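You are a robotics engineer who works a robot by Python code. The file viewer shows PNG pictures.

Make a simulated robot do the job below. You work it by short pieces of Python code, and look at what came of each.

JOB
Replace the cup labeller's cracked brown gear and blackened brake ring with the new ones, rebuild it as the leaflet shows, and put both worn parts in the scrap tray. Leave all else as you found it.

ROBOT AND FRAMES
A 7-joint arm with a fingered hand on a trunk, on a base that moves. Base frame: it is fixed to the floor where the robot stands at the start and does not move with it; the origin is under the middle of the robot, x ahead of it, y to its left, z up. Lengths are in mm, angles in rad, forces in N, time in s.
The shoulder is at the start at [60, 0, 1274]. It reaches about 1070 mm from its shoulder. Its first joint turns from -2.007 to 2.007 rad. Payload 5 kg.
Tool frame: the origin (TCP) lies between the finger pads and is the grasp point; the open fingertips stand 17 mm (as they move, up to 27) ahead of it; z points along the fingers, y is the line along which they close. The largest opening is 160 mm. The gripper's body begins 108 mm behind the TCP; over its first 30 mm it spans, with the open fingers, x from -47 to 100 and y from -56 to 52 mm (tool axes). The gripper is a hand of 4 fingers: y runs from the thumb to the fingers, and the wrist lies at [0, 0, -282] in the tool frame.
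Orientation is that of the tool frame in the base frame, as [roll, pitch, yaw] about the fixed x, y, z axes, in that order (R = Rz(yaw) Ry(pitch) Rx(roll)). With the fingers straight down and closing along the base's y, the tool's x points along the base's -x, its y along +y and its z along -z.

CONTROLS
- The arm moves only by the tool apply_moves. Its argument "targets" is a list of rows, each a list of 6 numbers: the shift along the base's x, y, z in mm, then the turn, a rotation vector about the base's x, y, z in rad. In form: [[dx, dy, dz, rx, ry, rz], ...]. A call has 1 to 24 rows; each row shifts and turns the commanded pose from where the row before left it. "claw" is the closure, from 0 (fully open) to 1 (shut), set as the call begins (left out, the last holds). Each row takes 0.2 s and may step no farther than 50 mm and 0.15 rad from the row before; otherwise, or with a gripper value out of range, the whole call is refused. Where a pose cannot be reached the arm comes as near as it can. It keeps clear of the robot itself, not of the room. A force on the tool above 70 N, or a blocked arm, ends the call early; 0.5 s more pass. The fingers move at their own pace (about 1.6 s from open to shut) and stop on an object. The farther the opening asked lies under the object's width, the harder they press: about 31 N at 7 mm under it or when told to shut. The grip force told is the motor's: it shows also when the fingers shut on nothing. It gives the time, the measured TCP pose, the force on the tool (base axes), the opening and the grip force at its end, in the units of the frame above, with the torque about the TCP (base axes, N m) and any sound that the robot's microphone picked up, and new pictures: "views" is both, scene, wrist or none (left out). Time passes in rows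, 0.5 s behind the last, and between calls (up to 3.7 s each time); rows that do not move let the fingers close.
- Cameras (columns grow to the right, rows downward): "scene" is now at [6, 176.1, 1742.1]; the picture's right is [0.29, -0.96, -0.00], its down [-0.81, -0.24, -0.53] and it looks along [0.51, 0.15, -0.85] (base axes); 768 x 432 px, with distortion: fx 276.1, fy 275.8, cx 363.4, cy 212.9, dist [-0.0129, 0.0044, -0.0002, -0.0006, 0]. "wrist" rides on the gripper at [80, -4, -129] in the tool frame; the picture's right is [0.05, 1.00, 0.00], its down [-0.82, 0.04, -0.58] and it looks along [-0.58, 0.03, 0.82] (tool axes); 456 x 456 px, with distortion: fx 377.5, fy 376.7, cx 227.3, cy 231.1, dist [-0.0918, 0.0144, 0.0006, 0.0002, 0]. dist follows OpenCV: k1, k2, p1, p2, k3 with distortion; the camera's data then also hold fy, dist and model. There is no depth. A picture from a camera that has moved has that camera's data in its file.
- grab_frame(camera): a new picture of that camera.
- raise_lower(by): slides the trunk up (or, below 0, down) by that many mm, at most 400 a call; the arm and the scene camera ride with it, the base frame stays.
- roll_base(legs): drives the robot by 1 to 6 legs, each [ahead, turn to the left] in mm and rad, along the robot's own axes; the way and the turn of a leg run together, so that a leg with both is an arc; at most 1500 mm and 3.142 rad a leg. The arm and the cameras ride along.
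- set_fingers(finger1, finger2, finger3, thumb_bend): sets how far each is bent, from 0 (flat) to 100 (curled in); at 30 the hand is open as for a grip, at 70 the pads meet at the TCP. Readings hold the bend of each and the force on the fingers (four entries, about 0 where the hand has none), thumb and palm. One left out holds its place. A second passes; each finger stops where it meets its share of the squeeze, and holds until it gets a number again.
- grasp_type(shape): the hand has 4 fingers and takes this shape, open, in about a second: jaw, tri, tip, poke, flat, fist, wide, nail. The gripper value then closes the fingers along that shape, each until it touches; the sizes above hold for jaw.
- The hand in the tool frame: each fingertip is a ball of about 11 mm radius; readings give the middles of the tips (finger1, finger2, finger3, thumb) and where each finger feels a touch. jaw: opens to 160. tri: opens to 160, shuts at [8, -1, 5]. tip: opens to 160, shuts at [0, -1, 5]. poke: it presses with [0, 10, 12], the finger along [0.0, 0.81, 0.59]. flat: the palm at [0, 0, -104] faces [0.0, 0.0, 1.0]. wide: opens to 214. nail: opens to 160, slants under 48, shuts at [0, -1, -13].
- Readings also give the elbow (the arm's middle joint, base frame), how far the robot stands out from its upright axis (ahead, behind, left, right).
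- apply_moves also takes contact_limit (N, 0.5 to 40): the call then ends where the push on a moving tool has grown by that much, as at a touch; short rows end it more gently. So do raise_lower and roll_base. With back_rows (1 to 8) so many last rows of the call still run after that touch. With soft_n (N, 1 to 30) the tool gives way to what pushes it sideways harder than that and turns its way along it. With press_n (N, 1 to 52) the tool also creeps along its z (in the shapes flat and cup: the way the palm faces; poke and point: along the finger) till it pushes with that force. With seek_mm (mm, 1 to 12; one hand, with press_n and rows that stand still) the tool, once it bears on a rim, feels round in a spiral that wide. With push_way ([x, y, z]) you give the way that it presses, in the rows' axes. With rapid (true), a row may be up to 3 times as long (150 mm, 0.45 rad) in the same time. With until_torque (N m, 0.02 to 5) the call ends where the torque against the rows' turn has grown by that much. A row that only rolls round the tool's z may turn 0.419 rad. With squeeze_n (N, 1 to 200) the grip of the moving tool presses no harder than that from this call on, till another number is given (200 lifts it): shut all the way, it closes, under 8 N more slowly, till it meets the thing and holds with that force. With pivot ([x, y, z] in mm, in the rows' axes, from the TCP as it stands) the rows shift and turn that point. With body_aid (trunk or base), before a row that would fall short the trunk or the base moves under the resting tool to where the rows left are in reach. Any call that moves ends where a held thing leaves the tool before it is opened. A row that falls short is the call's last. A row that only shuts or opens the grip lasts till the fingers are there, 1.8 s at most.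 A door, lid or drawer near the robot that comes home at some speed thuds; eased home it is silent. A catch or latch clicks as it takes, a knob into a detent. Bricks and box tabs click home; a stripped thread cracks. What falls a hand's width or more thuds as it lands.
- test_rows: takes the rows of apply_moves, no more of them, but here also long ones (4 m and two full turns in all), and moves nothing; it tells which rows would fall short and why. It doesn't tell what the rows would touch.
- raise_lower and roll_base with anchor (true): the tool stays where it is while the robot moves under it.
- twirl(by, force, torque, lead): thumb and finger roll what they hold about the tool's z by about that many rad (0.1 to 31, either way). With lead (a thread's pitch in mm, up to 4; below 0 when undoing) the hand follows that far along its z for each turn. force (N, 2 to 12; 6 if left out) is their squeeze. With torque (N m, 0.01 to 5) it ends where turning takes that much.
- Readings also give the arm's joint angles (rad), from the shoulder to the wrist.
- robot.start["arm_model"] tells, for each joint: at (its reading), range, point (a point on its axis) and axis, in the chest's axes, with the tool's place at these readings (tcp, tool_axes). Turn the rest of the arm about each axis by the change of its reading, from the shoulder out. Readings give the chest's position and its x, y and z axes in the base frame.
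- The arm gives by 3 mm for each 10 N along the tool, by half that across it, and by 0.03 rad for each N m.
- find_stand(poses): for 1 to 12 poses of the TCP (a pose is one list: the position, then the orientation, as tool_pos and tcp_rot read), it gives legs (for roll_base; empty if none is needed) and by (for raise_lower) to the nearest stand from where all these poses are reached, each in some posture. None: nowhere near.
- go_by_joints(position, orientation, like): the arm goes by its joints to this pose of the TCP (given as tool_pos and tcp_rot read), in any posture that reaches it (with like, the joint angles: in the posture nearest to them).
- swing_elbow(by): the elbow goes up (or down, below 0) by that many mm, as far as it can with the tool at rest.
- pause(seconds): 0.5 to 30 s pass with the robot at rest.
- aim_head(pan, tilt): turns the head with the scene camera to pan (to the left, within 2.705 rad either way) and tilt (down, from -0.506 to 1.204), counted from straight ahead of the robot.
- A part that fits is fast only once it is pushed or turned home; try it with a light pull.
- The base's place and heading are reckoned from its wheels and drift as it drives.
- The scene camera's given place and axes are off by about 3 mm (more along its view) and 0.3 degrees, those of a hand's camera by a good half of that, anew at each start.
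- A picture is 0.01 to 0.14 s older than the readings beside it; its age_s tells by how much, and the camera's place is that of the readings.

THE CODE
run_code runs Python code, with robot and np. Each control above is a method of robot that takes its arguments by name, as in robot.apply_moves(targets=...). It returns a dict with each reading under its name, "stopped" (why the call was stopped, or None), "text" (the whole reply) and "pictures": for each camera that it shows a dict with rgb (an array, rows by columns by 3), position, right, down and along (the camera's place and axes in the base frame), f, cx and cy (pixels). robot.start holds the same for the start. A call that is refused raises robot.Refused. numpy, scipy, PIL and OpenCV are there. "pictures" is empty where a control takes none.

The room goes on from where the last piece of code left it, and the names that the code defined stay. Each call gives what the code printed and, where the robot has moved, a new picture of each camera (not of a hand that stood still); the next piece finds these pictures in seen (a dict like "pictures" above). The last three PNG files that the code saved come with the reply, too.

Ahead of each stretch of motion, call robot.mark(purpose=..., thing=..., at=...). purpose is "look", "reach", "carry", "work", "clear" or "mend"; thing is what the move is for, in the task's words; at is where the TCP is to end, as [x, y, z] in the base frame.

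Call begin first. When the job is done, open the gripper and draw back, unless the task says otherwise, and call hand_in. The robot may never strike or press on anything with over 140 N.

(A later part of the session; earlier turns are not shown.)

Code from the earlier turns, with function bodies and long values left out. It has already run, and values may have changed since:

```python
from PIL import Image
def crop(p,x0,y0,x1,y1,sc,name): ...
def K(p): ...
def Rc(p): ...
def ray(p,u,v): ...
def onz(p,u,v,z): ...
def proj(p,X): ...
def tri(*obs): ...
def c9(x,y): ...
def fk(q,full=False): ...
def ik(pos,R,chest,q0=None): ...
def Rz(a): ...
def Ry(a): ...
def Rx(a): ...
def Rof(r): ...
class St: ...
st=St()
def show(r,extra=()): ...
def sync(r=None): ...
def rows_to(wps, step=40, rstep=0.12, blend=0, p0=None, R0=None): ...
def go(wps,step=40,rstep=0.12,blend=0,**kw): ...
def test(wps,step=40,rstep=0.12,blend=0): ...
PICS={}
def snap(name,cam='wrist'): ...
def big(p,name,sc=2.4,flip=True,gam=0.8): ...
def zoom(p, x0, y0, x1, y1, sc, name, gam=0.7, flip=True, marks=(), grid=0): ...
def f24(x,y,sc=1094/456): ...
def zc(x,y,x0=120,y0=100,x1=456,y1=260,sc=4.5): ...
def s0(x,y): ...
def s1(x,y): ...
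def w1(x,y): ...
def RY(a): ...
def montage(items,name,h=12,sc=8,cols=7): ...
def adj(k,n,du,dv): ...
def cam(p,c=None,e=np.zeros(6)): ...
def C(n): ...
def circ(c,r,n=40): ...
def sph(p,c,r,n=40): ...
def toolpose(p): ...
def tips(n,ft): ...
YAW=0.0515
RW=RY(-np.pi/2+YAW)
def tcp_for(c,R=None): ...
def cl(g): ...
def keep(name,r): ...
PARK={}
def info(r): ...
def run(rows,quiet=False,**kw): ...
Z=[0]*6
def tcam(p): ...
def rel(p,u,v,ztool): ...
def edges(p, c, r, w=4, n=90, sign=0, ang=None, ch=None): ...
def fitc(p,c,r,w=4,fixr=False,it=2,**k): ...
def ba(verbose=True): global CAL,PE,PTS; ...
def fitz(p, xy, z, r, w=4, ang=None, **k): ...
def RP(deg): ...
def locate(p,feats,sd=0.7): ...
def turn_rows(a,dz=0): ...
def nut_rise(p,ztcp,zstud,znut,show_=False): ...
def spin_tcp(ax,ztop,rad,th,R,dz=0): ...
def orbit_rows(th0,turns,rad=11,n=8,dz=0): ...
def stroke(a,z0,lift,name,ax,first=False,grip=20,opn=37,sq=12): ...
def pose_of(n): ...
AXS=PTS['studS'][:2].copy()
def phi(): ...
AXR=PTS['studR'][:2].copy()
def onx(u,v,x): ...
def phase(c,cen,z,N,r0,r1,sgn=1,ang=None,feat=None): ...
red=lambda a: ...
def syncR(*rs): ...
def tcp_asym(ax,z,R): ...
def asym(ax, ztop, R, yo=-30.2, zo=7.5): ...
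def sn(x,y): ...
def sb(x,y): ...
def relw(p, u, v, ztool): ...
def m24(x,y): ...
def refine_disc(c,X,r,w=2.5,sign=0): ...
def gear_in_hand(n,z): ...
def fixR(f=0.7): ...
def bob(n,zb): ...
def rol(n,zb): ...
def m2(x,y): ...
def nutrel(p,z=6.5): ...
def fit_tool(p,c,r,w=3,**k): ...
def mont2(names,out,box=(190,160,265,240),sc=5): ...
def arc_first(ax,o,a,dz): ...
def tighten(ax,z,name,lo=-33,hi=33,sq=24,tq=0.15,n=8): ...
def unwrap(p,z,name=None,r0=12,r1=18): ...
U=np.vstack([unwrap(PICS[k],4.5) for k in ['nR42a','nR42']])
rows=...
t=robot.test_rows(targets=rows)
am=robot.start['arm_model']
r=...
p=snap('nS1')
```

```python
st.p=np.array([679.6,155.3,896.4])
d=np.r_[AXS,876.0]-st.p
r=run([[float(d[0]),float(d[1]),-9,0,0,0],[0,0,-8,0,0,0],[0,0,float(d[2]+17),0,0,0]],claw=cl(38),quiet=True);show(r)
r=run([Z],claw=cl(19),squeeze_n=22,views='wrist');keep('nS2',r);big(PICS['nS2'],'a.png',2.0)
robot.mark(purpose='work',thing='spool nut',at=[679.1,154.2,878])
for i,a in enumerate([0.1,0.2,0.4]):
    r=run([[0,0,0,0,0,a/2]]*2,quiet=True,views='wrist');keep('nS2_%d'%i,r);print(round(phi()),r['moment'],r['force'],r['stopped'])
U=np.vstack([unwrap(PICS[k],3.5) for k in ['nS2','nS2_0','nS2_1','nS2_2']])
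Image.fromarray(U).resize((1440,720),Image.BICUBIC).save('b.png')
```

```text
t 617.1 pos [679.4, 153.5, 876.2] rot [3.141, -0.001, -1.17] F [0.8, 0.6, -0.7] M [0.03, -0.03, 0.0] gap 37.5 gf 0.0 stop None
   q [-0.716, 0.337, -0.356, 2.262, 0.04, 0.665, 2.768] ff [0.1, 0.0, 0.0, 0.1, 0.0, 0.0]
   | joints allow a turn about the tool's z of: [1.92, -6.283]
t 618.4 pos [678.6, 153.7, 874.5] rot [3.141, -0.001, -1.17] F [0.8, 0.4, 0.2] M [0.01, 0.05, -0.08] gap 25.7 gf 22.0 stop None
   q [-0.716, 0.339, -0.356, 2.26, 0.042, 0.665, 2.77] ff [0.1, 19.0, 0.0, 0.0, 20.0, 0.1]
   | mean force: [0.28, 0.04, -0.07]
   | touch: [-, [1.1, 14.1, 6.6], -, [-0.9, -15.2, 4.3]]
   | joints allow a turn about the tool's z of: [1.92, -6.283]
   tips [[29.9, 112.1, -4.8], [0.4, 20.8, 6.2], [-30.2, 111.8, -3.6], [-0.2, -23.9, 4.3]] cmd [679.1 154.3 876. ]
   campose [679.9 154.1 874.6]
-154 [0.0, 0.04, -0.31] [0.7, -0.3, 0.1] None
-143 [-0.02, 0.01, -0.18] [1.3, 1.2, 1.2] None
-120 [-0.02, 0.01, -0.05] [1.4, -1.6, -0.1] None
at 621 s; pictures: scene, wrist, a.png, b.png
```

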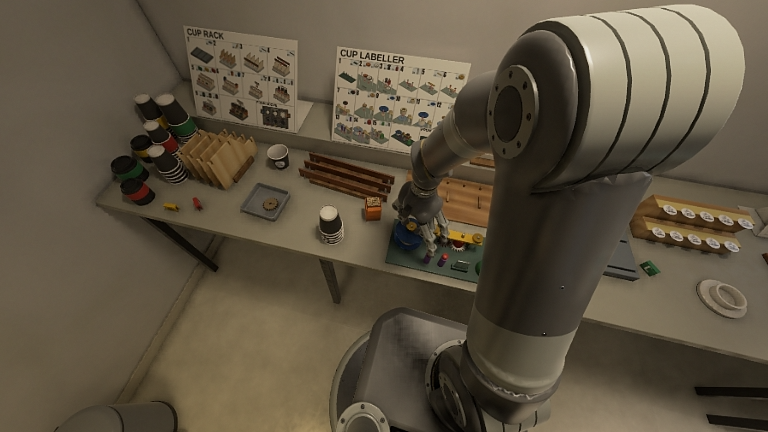

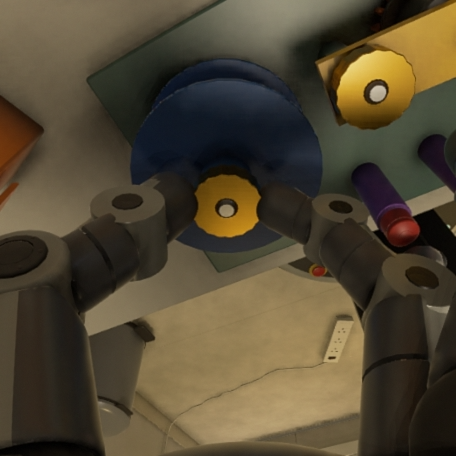

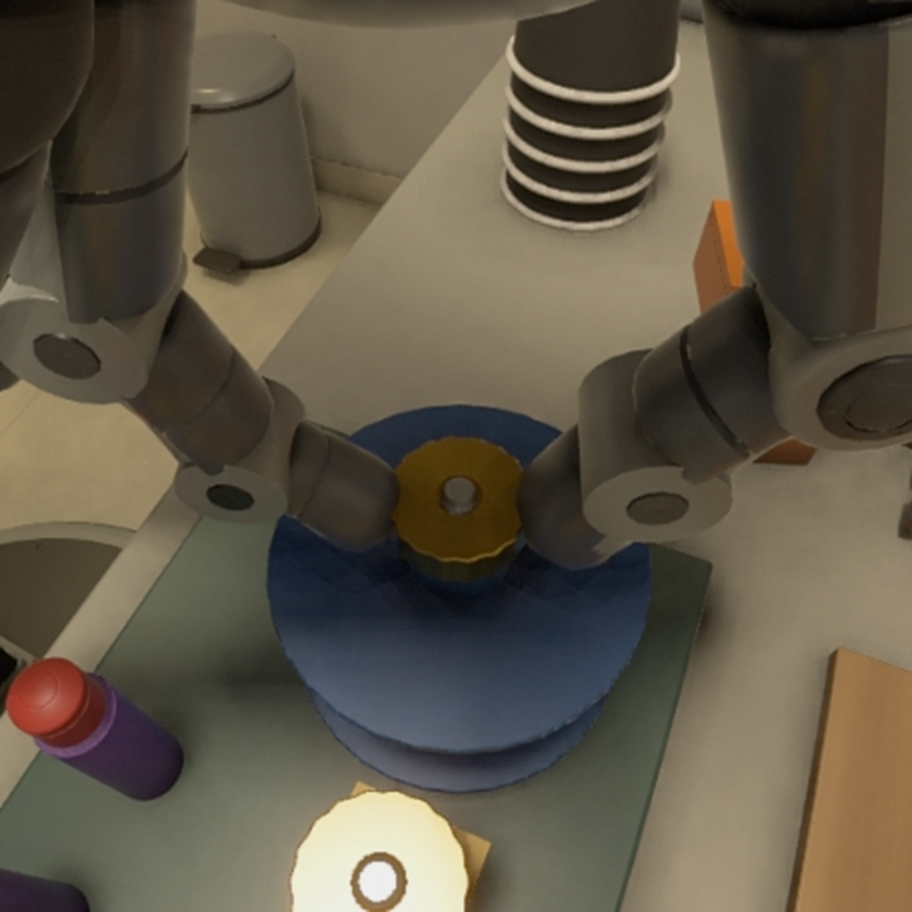

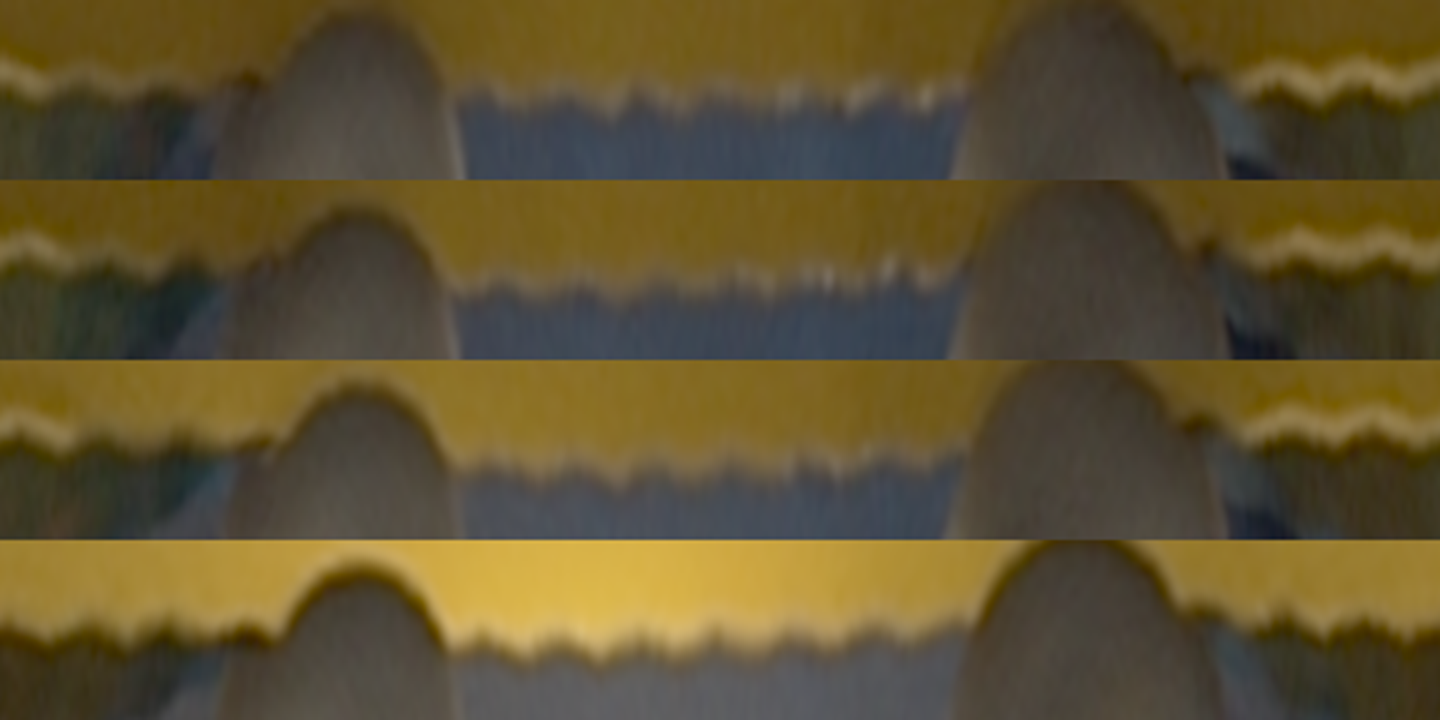

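```python
r=run(turn_rows(np.radians(310),1.25),squeeze_n=13,views='wrist');keep('nS3',r);big(PICS['nS3'],'a.png',2.0)
```

```text
t 623.9 pos [678.5, 153.8, 876.9] rot [-3.141, -0.002, -1.342] F [0.3, 1.0, -0.2] M [-0.01, 0.04, 0.01] gap 24.0 gf 12.8 stop None
   q [0.443, 0.494, 0.944, 2.258, -0.859, 0.798, -2.608] ff [0.1, 11.9, 0.0, 0.0, 12.5, 0.0]
   | touch: [-, [1.3, 14.4, 6.4], -, [-1.8, -15.2, 3.6]]
   | joints allow a turn about the tool's z of: [6.283, -0.524]
   tips [[29.8, 94.1, 4.3], [0.0, 22.4, 6.1], [-30.0, 94.5, 4.9], [-0.6, -24.0, 4.8]] cmd [679.1 154.3 877.2]
   campose [679.5 154.4 877. ]
at 624 s; pictures: scene, wrist, a.png
```

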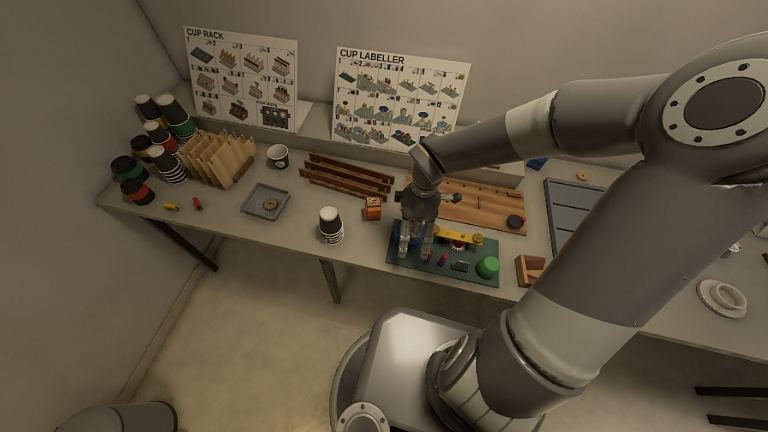

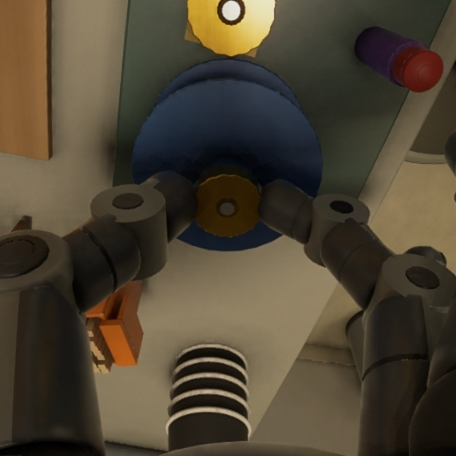

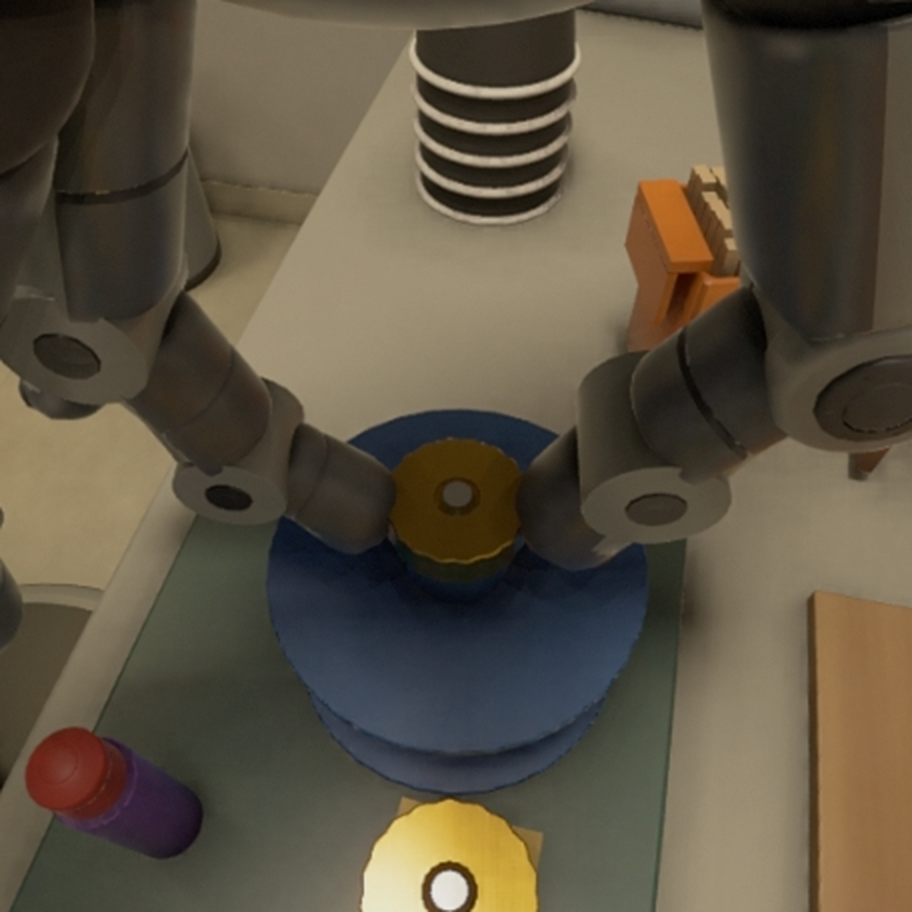

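```python
st.f=190.0
def stroke2(f0,f1,z0,lift,name,ax,sq=12,opn=37,grip=20,**kw):
    a=np.radians(f0-st.f);n=len(turn_rows(a));d=np.r_[ax,z0]-st.p
    r=run([Z]+[[*map(float,d/n),0,0,float(a/n)]]*n,claw=cl(opn),quiet=True)
    if r['stopped']: show(r);return r
    st.f=f0
    r=run([Z]+turn_rows(np.radians(f1-f0),lift),claw=cl(grip),squeeze_n=sq,views='wrist',quiet=True,**kw);keep(name,r);st.f=f1
    print(name,'t',r['time_s'],st.p.round(1),st.m.round(1),r['force'],r['moment'][2],r['finger_gap'],r['finger forces'][1],r['joint angles'],[l for l in r['text'].split('\n') if l.startswith(('touch','heard'))],r['stopped'])
    return r
names=['nS2','nS3']
for i,z in zip(range(4,7),(877.4,878.8,880.2)):
    r=stroke2(-160,175,z,1.4,'nS%d'%i,AXS);names.append('nS%d'%i)
    if r['stopped'] or np.linalg.norm(r['force'])>8: break
mont2(names+['nL25'],'a.png')
```

```text
nS4 t 632.8 [679.1 154.3 878.8] [678.8 154.6 878.6] [1.0, -0.6, -1.3] -0.04 26.2 10.0 [0.405, 0.468, 0.894, 2.255, -0.799, 0.782, -2.396] ['touch: [-, [-1.4, 14.6, 6.0], -, [1.1, -15.2, 3.4]]'] None
nS5 t 641.5 [679.1 154.3 880.2] [678.8 154.6 879.7] [-0.1, 0.2, -1.8] -0.07 25.3 9.9 [0.398, 0.456, 0.887, 2.257, -0.782, 0.778, -2.402] ['touch: [-, [-1.7, 14.9, 6.0], -, [0.8, -14.7, 4.3]]'] None
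nS6 t 650.9 [679.1 154.3 881.6] [679.5 153.4 880.9] [-0.4, 0.9, -0.6] 0.01 24.0 10.4 [0.41, 0.457, 0.897, 2.258, -0.787, 0.778, -2.403] ['touch: [-, [-1.0, 14.9, 6.0], -, [0.6, -14.0, 4.1]]'] None
at 651 s; pictures: scene, wrist, a.png
```

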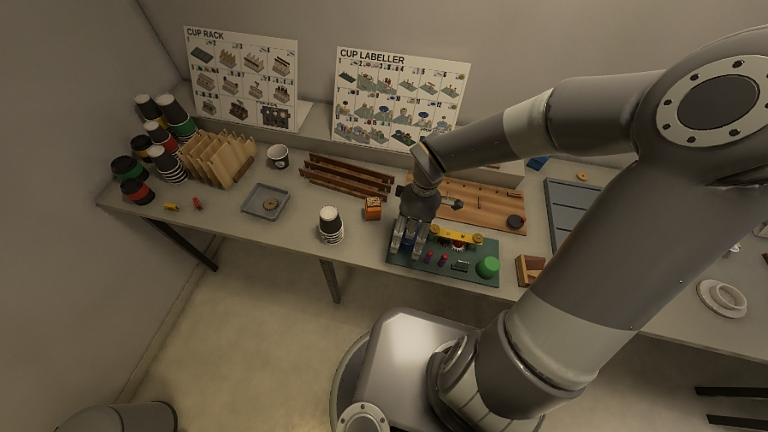

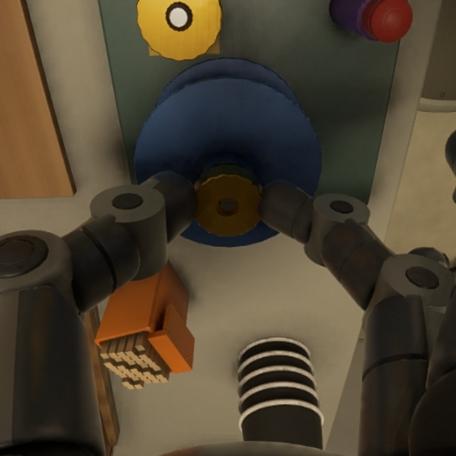

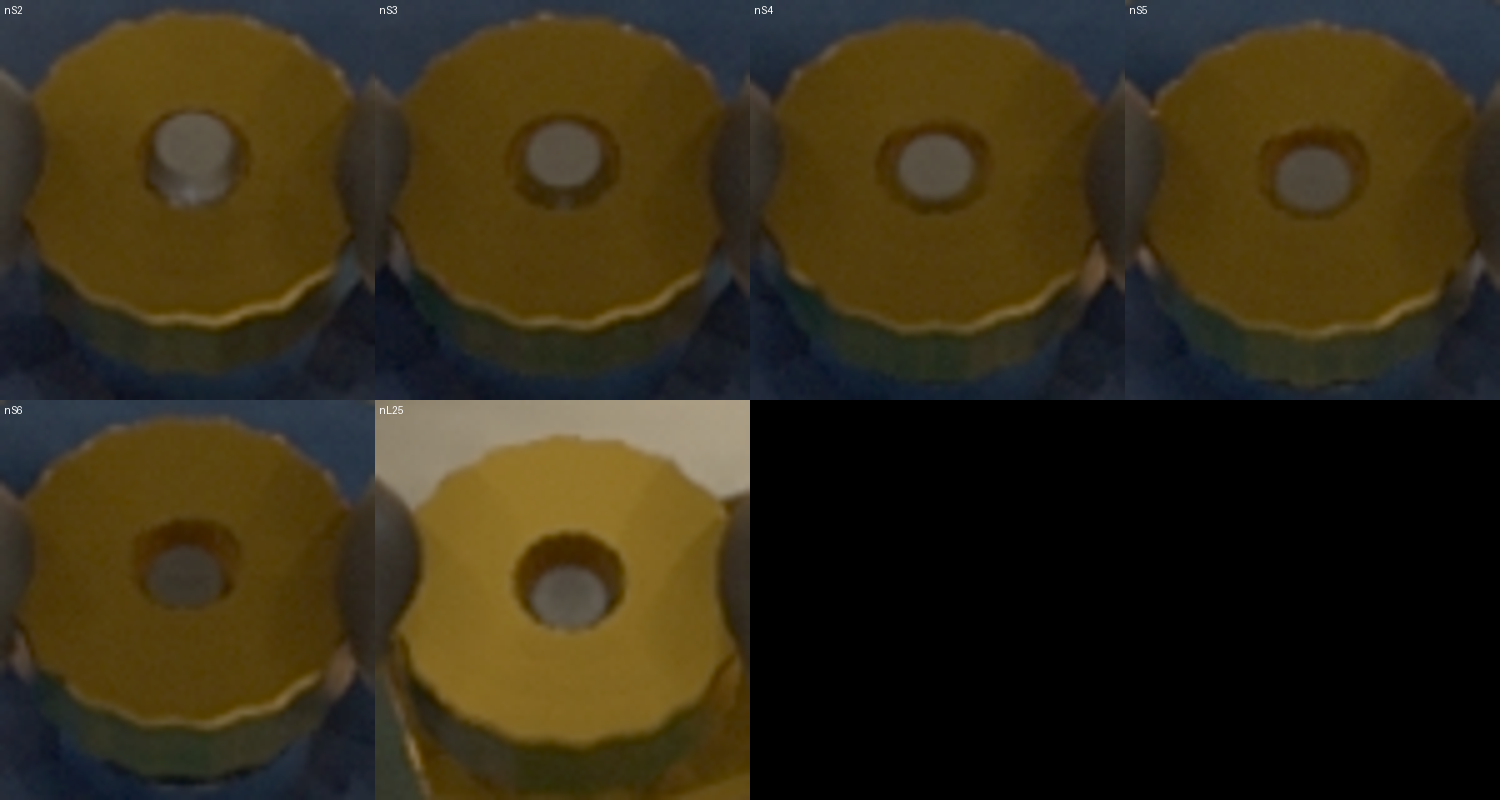

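```python
r=stroke2(-150,55,881.4,1.3,'nS7',AXS)
r=run([[0,0,1.5,0,0,0],[0,0,1.5,0,0,0]],views='wrist');keep('nS8',r);mont2(['nS6','nS7','nS8','nL25'],'a.png')
```

```text
nS7 t 658.4 [679.1 154.3 882.7] [678.9 154.9 882.6] [0.3, 2.9, -0.4] 0.02 24.7 12.1 [0.038, 0.335, 0.471, 2.258, -0.449, 0.691, -0.564] ['touch: [-, [-0.3, 13.9, 5.8], -, [0.2, -15.0, 4.9]]'] None
t 659.0 pos [678.6, 153.9, 883.3] rot [-3.142, 0.001, 2.591] F [1.4, 2.4, -2.5] M [0.03, -0.06, -0.02] gap 24.6 gf 12.3 stop None
   q [0.04, 0.33, 0.475, 2.257, -0.447, 0.7, -0.571] ff [0.0, 11.8, 0.1, 0.0, 8.6, 0.0]
   | touch: [-, [0.6, 13.8, 5.3], -, [0.1, -15.0, 3.9]]
   | joints allow a turn about the tool's z of: [5.76, -2.793]
   tips [[29.6, 94.5, 4.1], [0.9, 22.0, 5.9], [-30.3, 94.4, 5.1], [0.6, -25.3, 2.9]] cmd [679.1 154.3 885.7]
   campose [678.4 153.7 884.1]
at 659 s; pictures: scene, wrist, a.png
```

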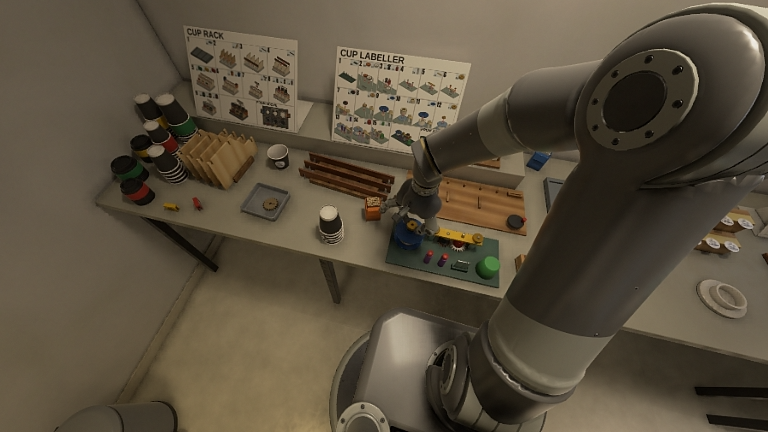

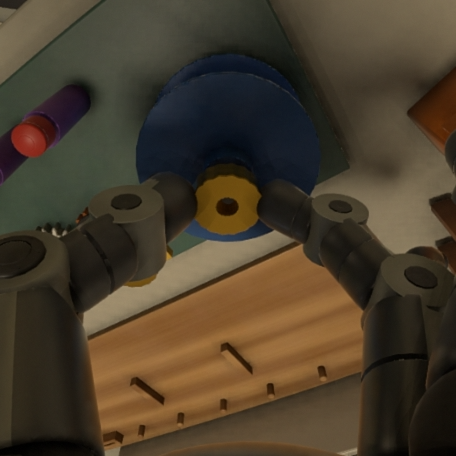

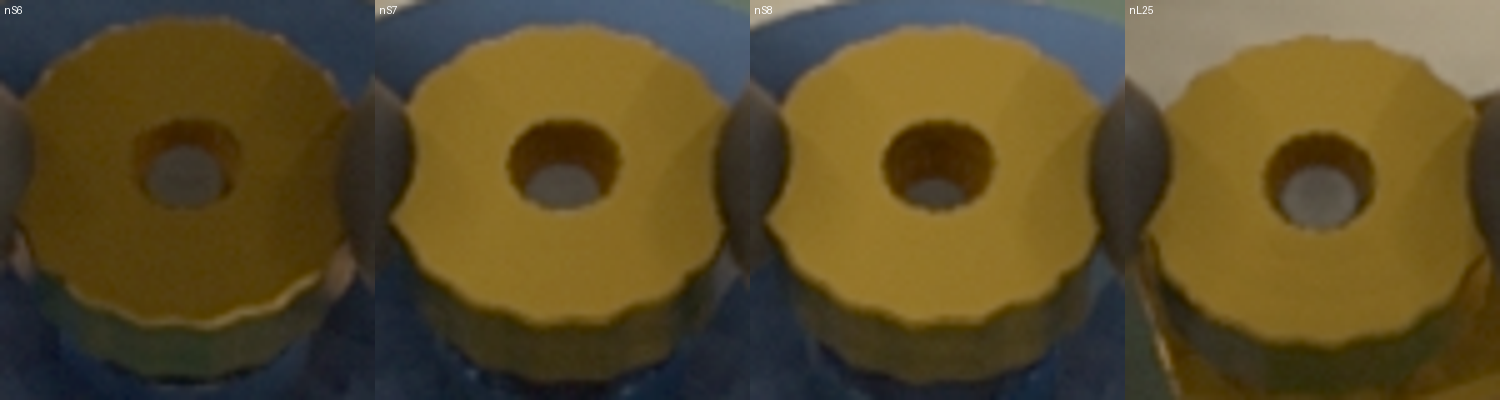

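```python
robot.mark(purpose='carry',thing='spool nut',at=[818,-105,807])
st.p[2]-=1.0
r=run([[0.3,0.6,3,0,0,0],[0,0,4,0,0,0],[0,0,7,0,0,0]],quiet=True);show(r)
assert r['finger_gap']>22 and not r['stopped']
r=go([((690,145,915),RP(45)),((812,-95,890),RW),((818,-105,850),RW),((818,-105,814),RW)],step=40,rstep=0.13,blend=35,quiet=True);show(r)
r=run([[0,0,-2,0,0,0]]*2+[[0,0,-1.2,0,0,0]]*5,contact_limit=2.5,views='wrist');keep('nS9',r);big(PICS['nS9'],'a.png',2.0);syncR(r)
```

```text
t 660.0 pos [680.4, 153.9, 899.1] rot [-3.141, 0.003, 2.587] F [-0.8, -0.7, 0.4] M [0.02, -0.03, 0.01] gap 24.6 gf 12.2 stop None
   q [0.054, 0.297, 0.487, 2.248, -0.428, 0.744, -0.606] ff [0.1, 10.4, 0.0, 0.0, 10.5, 0.1]
   | touch: [-, [-0.8, 14.1, 5.9], -, [0.5, -14.5, 5.0]]
   | joints allow a turn about the tool's z of: [5.76, -2.793]
t 662.6 pos [818.0, -105.2, 815.0] rot [-3.137, -0.001, 1.624] F [0.5, 0.3, -1.2] M [0.02, 0.0, -0.01] gap 25.1 gf 12.3 stop None
   q [0.307, 0.654, 0.129, 1.883, -0.321, 0.714, -0.332] ff [0.0, 10.6, 0.0, 0.1, 10.5, 0.0]
   | touch: [-, [0.0, 14.2, 5.8], -, [0.2, -14.9, 4.1]]
   | joints allow a turn about the tool's z of: [4.887, -3.142]
t 664.8 pos [819.1, -105.9, 806.6] rot [-3.139, -0.001, 1.624] F [-0.4, -0.8, 0.4] M [0.01, -0.01, -0.01] gap 25.1 gf 12.4 stop stopped in row 7: the force on the tool changed by as much as was asked; the commanded pose now lies on the row's line, as far along as the tool got
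   q [0.307, 0.674, 0.126, 1.881, -0.319, 0.693, -0.325] ff [0.1, 12.7, 0.0, 0.0, 11.5, 0.0]
   | touch: [-, [0.4, 13.8, 7.4], -, [-0.3, -14.9, 2.8]]
   | joints allow a turn about the tool's z of: [4.887, -3.142]
   | stopped in row 7: the force on the tool changed by as much as was asked; the commanded pose now lies on the row's line, as far along as the tool got
   tips [[29.6, 94.5, 4.1], [0.2, 20.6, 6.0], [-30.3, 94.4, 5.1], [-0.1, -24.9, 4.2]] cmd [ 818.  -105.   806.6]
   campose [ 818.  -105.1  806.7]
R err [0.0006, 0.0021, 0.0008]
at 665 s; pictures: scene, wrist, a.png
```

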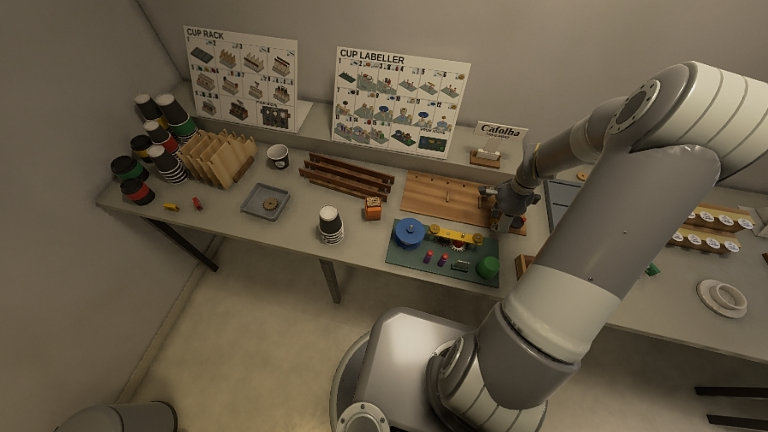

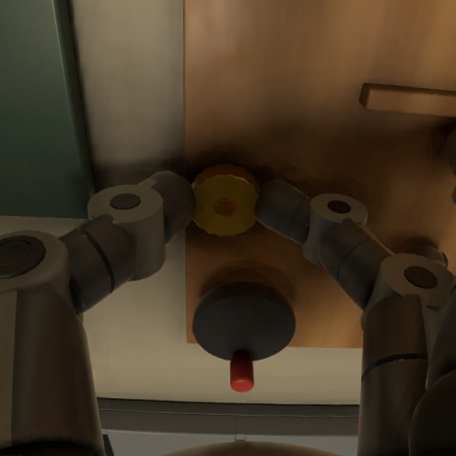

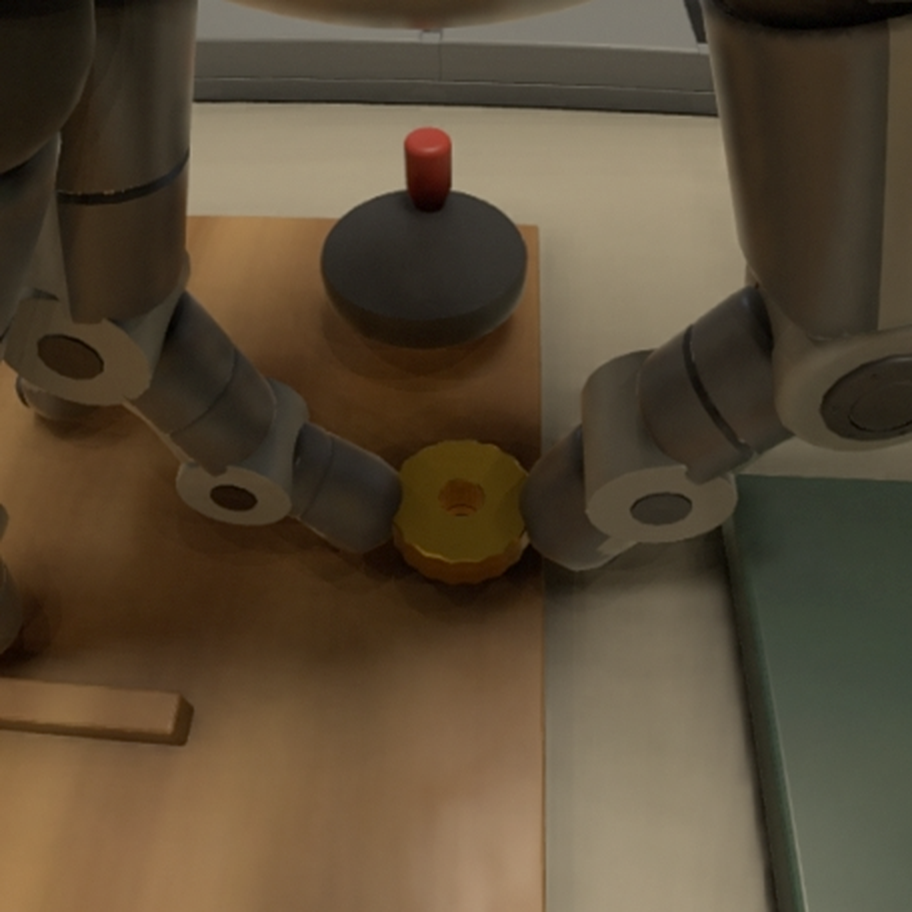

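```python
PARK['nutS']=np.array([818.3,-105.3,806.6])
robot.mark(purpose='clear',thing='spool nut',at=[818,-105,830])
r=run([Z,[0,0,3,0,0,0],[0,0,12,0,0,0]],claw=cl(41),quiet=True)
robot.mark(purpose='reach',thing='crank',at=[833.9,-170.6,811.4])
r=go([((820,-112,842),RW),((833.9,-170.6,842),RW),((833.9,-170.6,832),RW)],step=20,blend=15,claw=cl(64),views='wrist');keep('cr7',r)
p=snap('cr8');big(p,'a.png',2.0)
for k in ['cr0','cr1','cr2','cr3','cr4','cr5','cr6']:
    P=PICS[k];y=P['tR'][:,1];ft=P.get('ft',[0]*4)
    print(k,P['tp'],toolpose(P)[0].round(1),round(np.degrees(np.arctan2(y[1],y[0])-YAW)),ft[1],ft[3])
big(PICS['cr2'],'b.png',2.0);big(PICS['cr5'],'c.png',2.0)
```

```text
t 668.2 pos [834.5, -171.3, 831.4] rot [-3.137, -0.003, 1.624] F [0.2, 0.5, -0.4] M [-0.01, -0.05, 0.0] gap 63.7 gf 0.1 stop None
   q [0.414, 0.681, 0.126, 1.77, -0.335, 0.817, -0.489] ff [0.1, 0.1, 0.1, 0.1, 0.1, 0.0]
   | joints allow a turn about the tool's z of: [5.061, -2.967]
   tips [[29.7, 125.2, -14.3], [-0.1, 41.6, 7.5], [-30.0, 123.7, -15.1], [-0.8, -44.9, 4.2]] cmd [ 833.9 -170.6  832. ]
   campose [ 834.6 -170.4  832.2]
cr0 [703.8   1.6 873. ] [703.1   1.4 873.5] 0 [-0.2, 42.8, 5.9] [-0.4, -47.0, 4.7]
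cr1 [703.3   1.3 874.5] [702.9   1.2 874.4] 0 [0.0, 32.5, 6.6] [1.0, -36.6, 4.2]
cr2 [702.2   0.3 884.4] [701.6   0.8 883.6] 0 [0.0, 32.5, 6.6] [0.7, -36.2, 3.8]
cr3 [704.    0.4 918. ] [702.7   1.3 918.4] 0 [0.0, 32.5, 6.6] [0.7, -36.2, 3.8]
cr4 [ 834.2 -168.8  817.1] [ 834.7 -168.3  818.5] 0 [0.0, 32.5, 6.6] [0.7, -36.2, 3.8]
cr5 [ 834.1 -170.9  811.3] [ 833.1 -171.7  811.8] 0 [0.0, 32.5, 6.6] [0.7, -36.2, 3.8]
cr6 [ 834.3 -169.8  865.8] [ 833.  -169.7  865. ] 0 [-0.2, 43.9, 5.8] [-0.2, -46.4, 4.7]
at 668 s; pictures: scene, wrist, a.png, b.png, c.png
```

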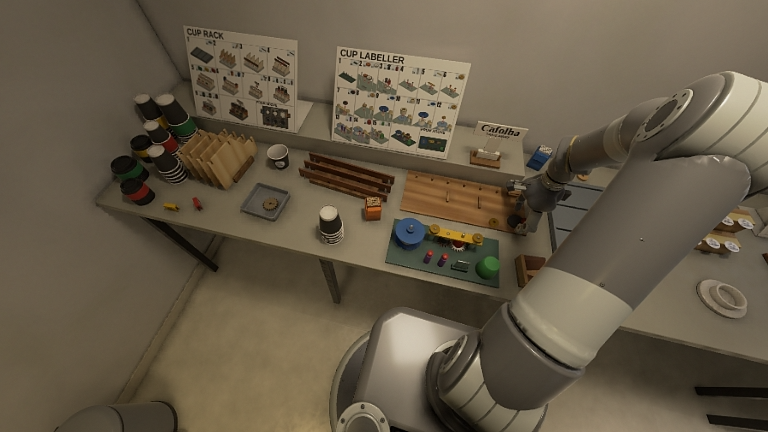

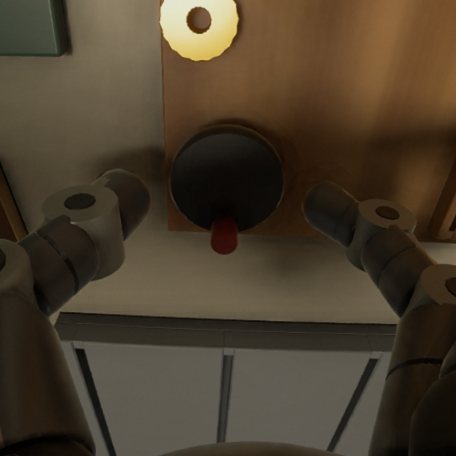

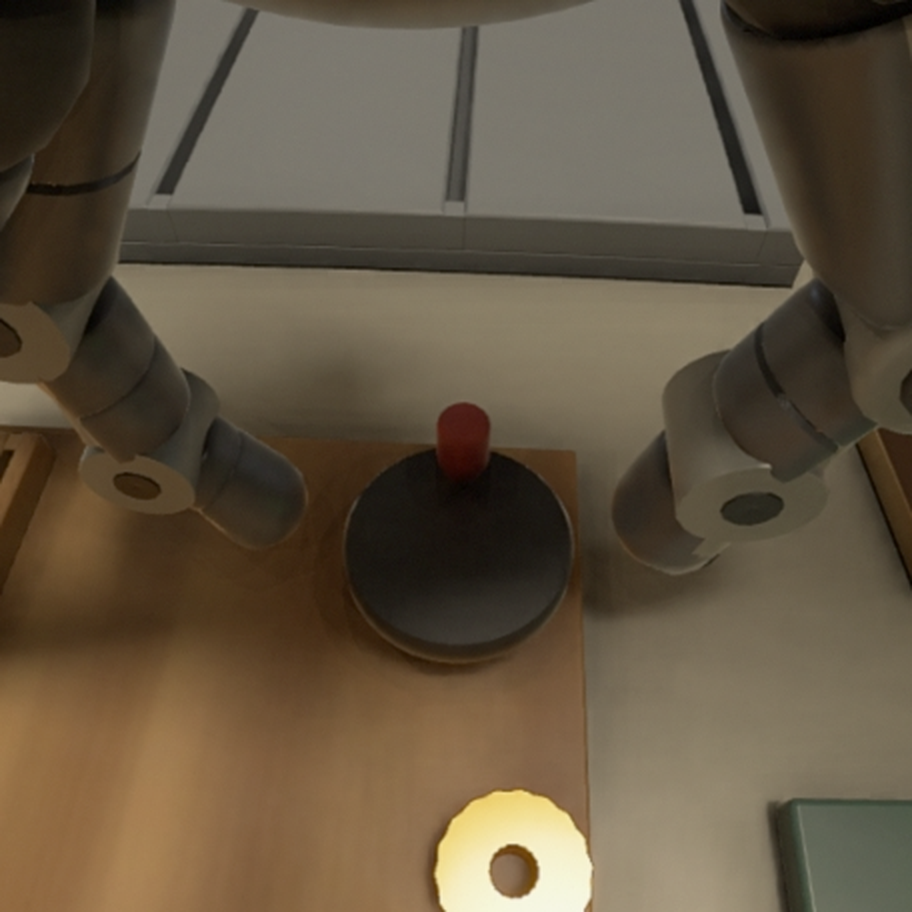

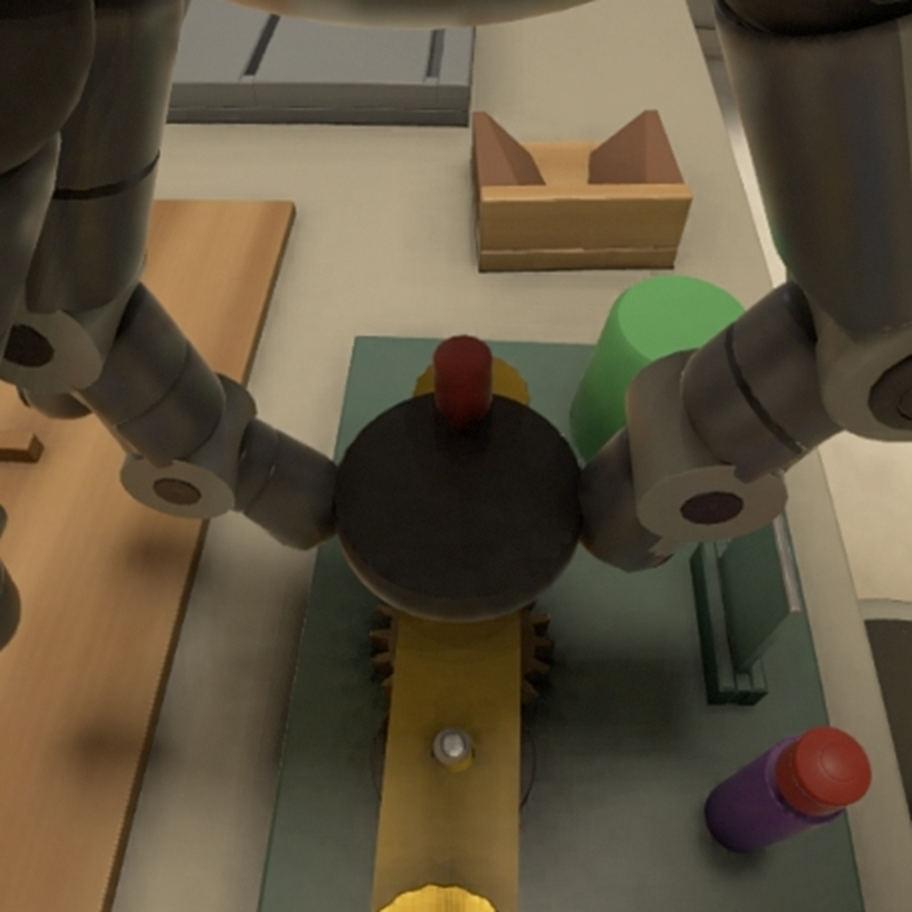

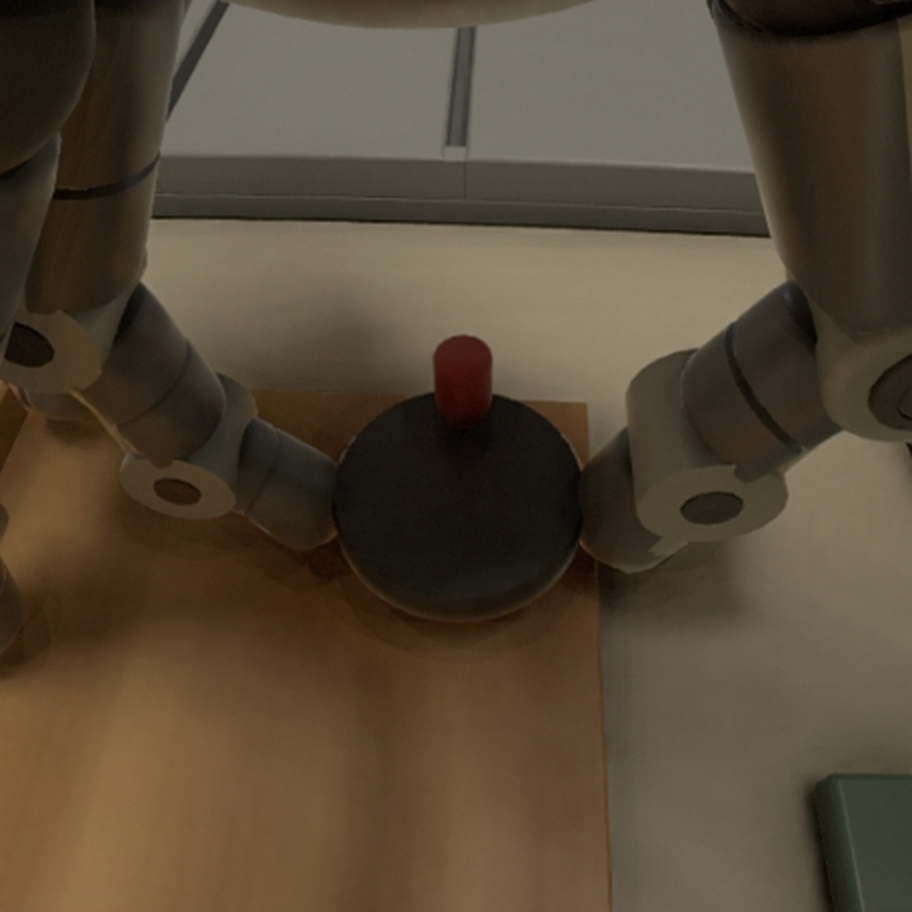

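```python
ang=np.r_[100:170:4,190:260:4,60:100:4,260:300:4]
o5=fit_tool(PICS['cr5'],(0,-0.3,1),25,ang=np.r_[110:165:3,195:250:3]);print(o5)
k5=rel(PICS['cr5'],*m2(463,352),-20);k8=rel(p,*m2(463.5,419),0.4);print(k5,k8)
o8=fit_tool(p,(0,-0.3,21.4),25,ang=ang);print(o8)
d=st.R@np.r_[(k8-k5)[:2],0];print(d)
assert np.linalg.norm(d)<2.5
r=run([[float(d[0]),float(d[1]),-7,0,0,0],[0,0,-9,0,0,0],[0,0,-4.3,0,0,0]],quiet=True)
r=run([Z],claw=cl(40),squeeze_n=26,views='wrist');keep('cr9',r);big(PICS['cr9'],'a.png',2.0)
```

```text
(array([-5.09, -2.64,  1.  ]), np.float64(21.61), 0.13, 30)
[-19.98   0.35 -20.  ] [-19.15   0.07   0.4 ]
(array([-1.24,  0.37, 21.4 ]), np.float64(25.29), 0.11, 52)
[-0.32  0.82 -0.  ]
t 670.5 pos [833.4, -169.9, 810.6] rot [-3.137, -0.001, 1.624] F [-0.4, 1.3, -0.4] M [0.01, 0.0, -0.03] gap 46.0 gf 24.7 stop None
   q [0.407, 0.717, 0.119, 1.772, -0.33, 0.771, -0.468] ff [0.1, 22.8, 0.1, 0.0, 23.3, 0.1]
   | mean force: [-0.01, 0.23, 0.03]
   | touch: [-, [-0.6, 24.7, 7.3], -, [0.2, -27.8, 4.7]]
   | joints allow a turn about the tool's z of: [5.061, -2.967]
   tips [[30.4, 109.8, -2.7], [0.3, 32.2, 6.0], [-29.8, 110.9, -4.1], [-0.7, -36.8, 3.7]] cmd [ 833.6 -169.8  811.7]
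   campose [ 832.2 -171.2  811.8]
at 670 s; pictures: scene, wrist, a.png
```

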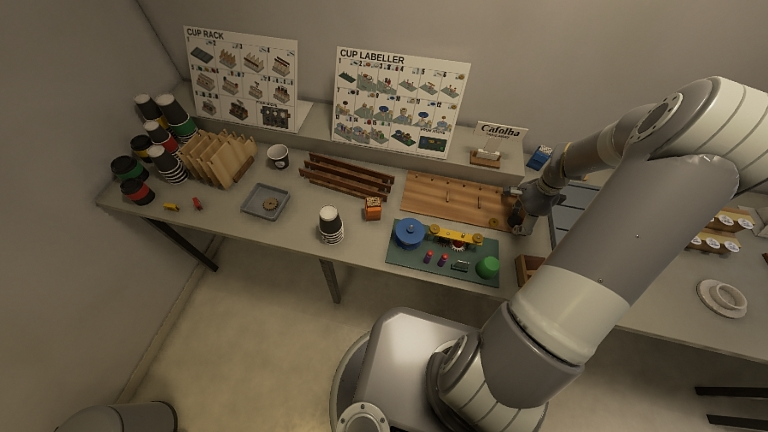

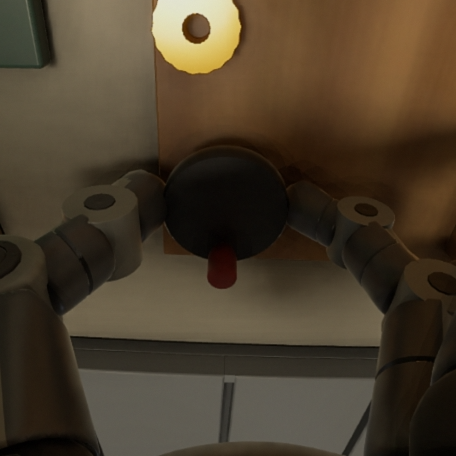

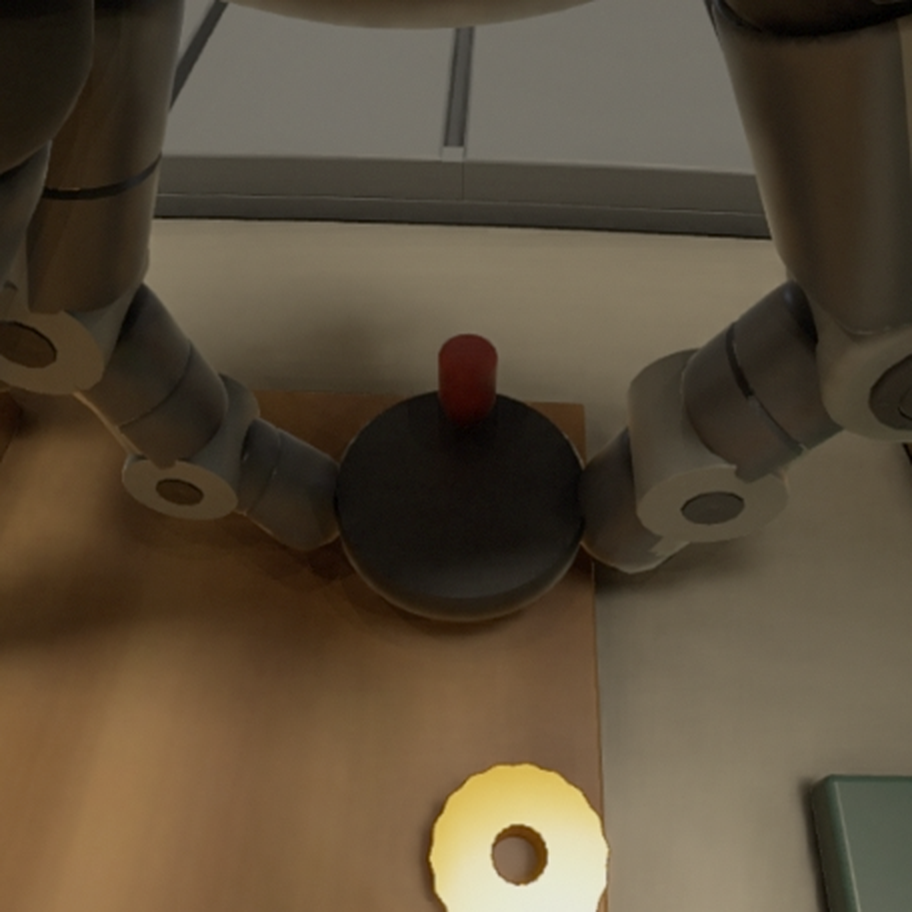

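```python
robot.mark(purpose='carry',thing='crank',at=[702.6,1.3,874.5])
r=go([(st.p+[0,0,30],None),((810,-140,905),RW),((702.6,1.3,912),RW),((702.6,1.3,893),RW)],step=32,blend=30,views='wrist');keep('cr10',r)
p=snap('cr11');big(p,'a.png',2.0);big(PICS['cr1'],'b.png',2.0);syncR(r)
```

```text
t 673.2 pos [702.3, 1.7, 891.5] rot [-3.137, 0.001, 1.624] F [-0.5, -1.3, -0.8] M [-0.01, 0.01, -0.02] gap 46.1 gf 24.7 stop None
   q [0.182, 0.276, 0.199, 2.271, -0.278, 0.703, -0.147] ff [0.0, 22.1, 0.0, 0.1, 22.5, 0.1]
   | touch: [-, [-0.7, 25.2, 6.8], -, [0.2, -26.0, 5.3]]
   | joints allow a turn about the tool's z of: [5.061, -3.491]
   tips [[29.6, 98.8, 2.8], [0.3, 32.2, 6.0], [-30.1, 94.8, 4.0], [-0.7, -36.8, 3.7]] cmd [702.6   1.3 893. ]
   campose [702.2   0.4 890.7]
R err [-0.0012, 0.0029, 0.0005]
at 673 s; pictures: scene, wrist, a.png, b.png
```

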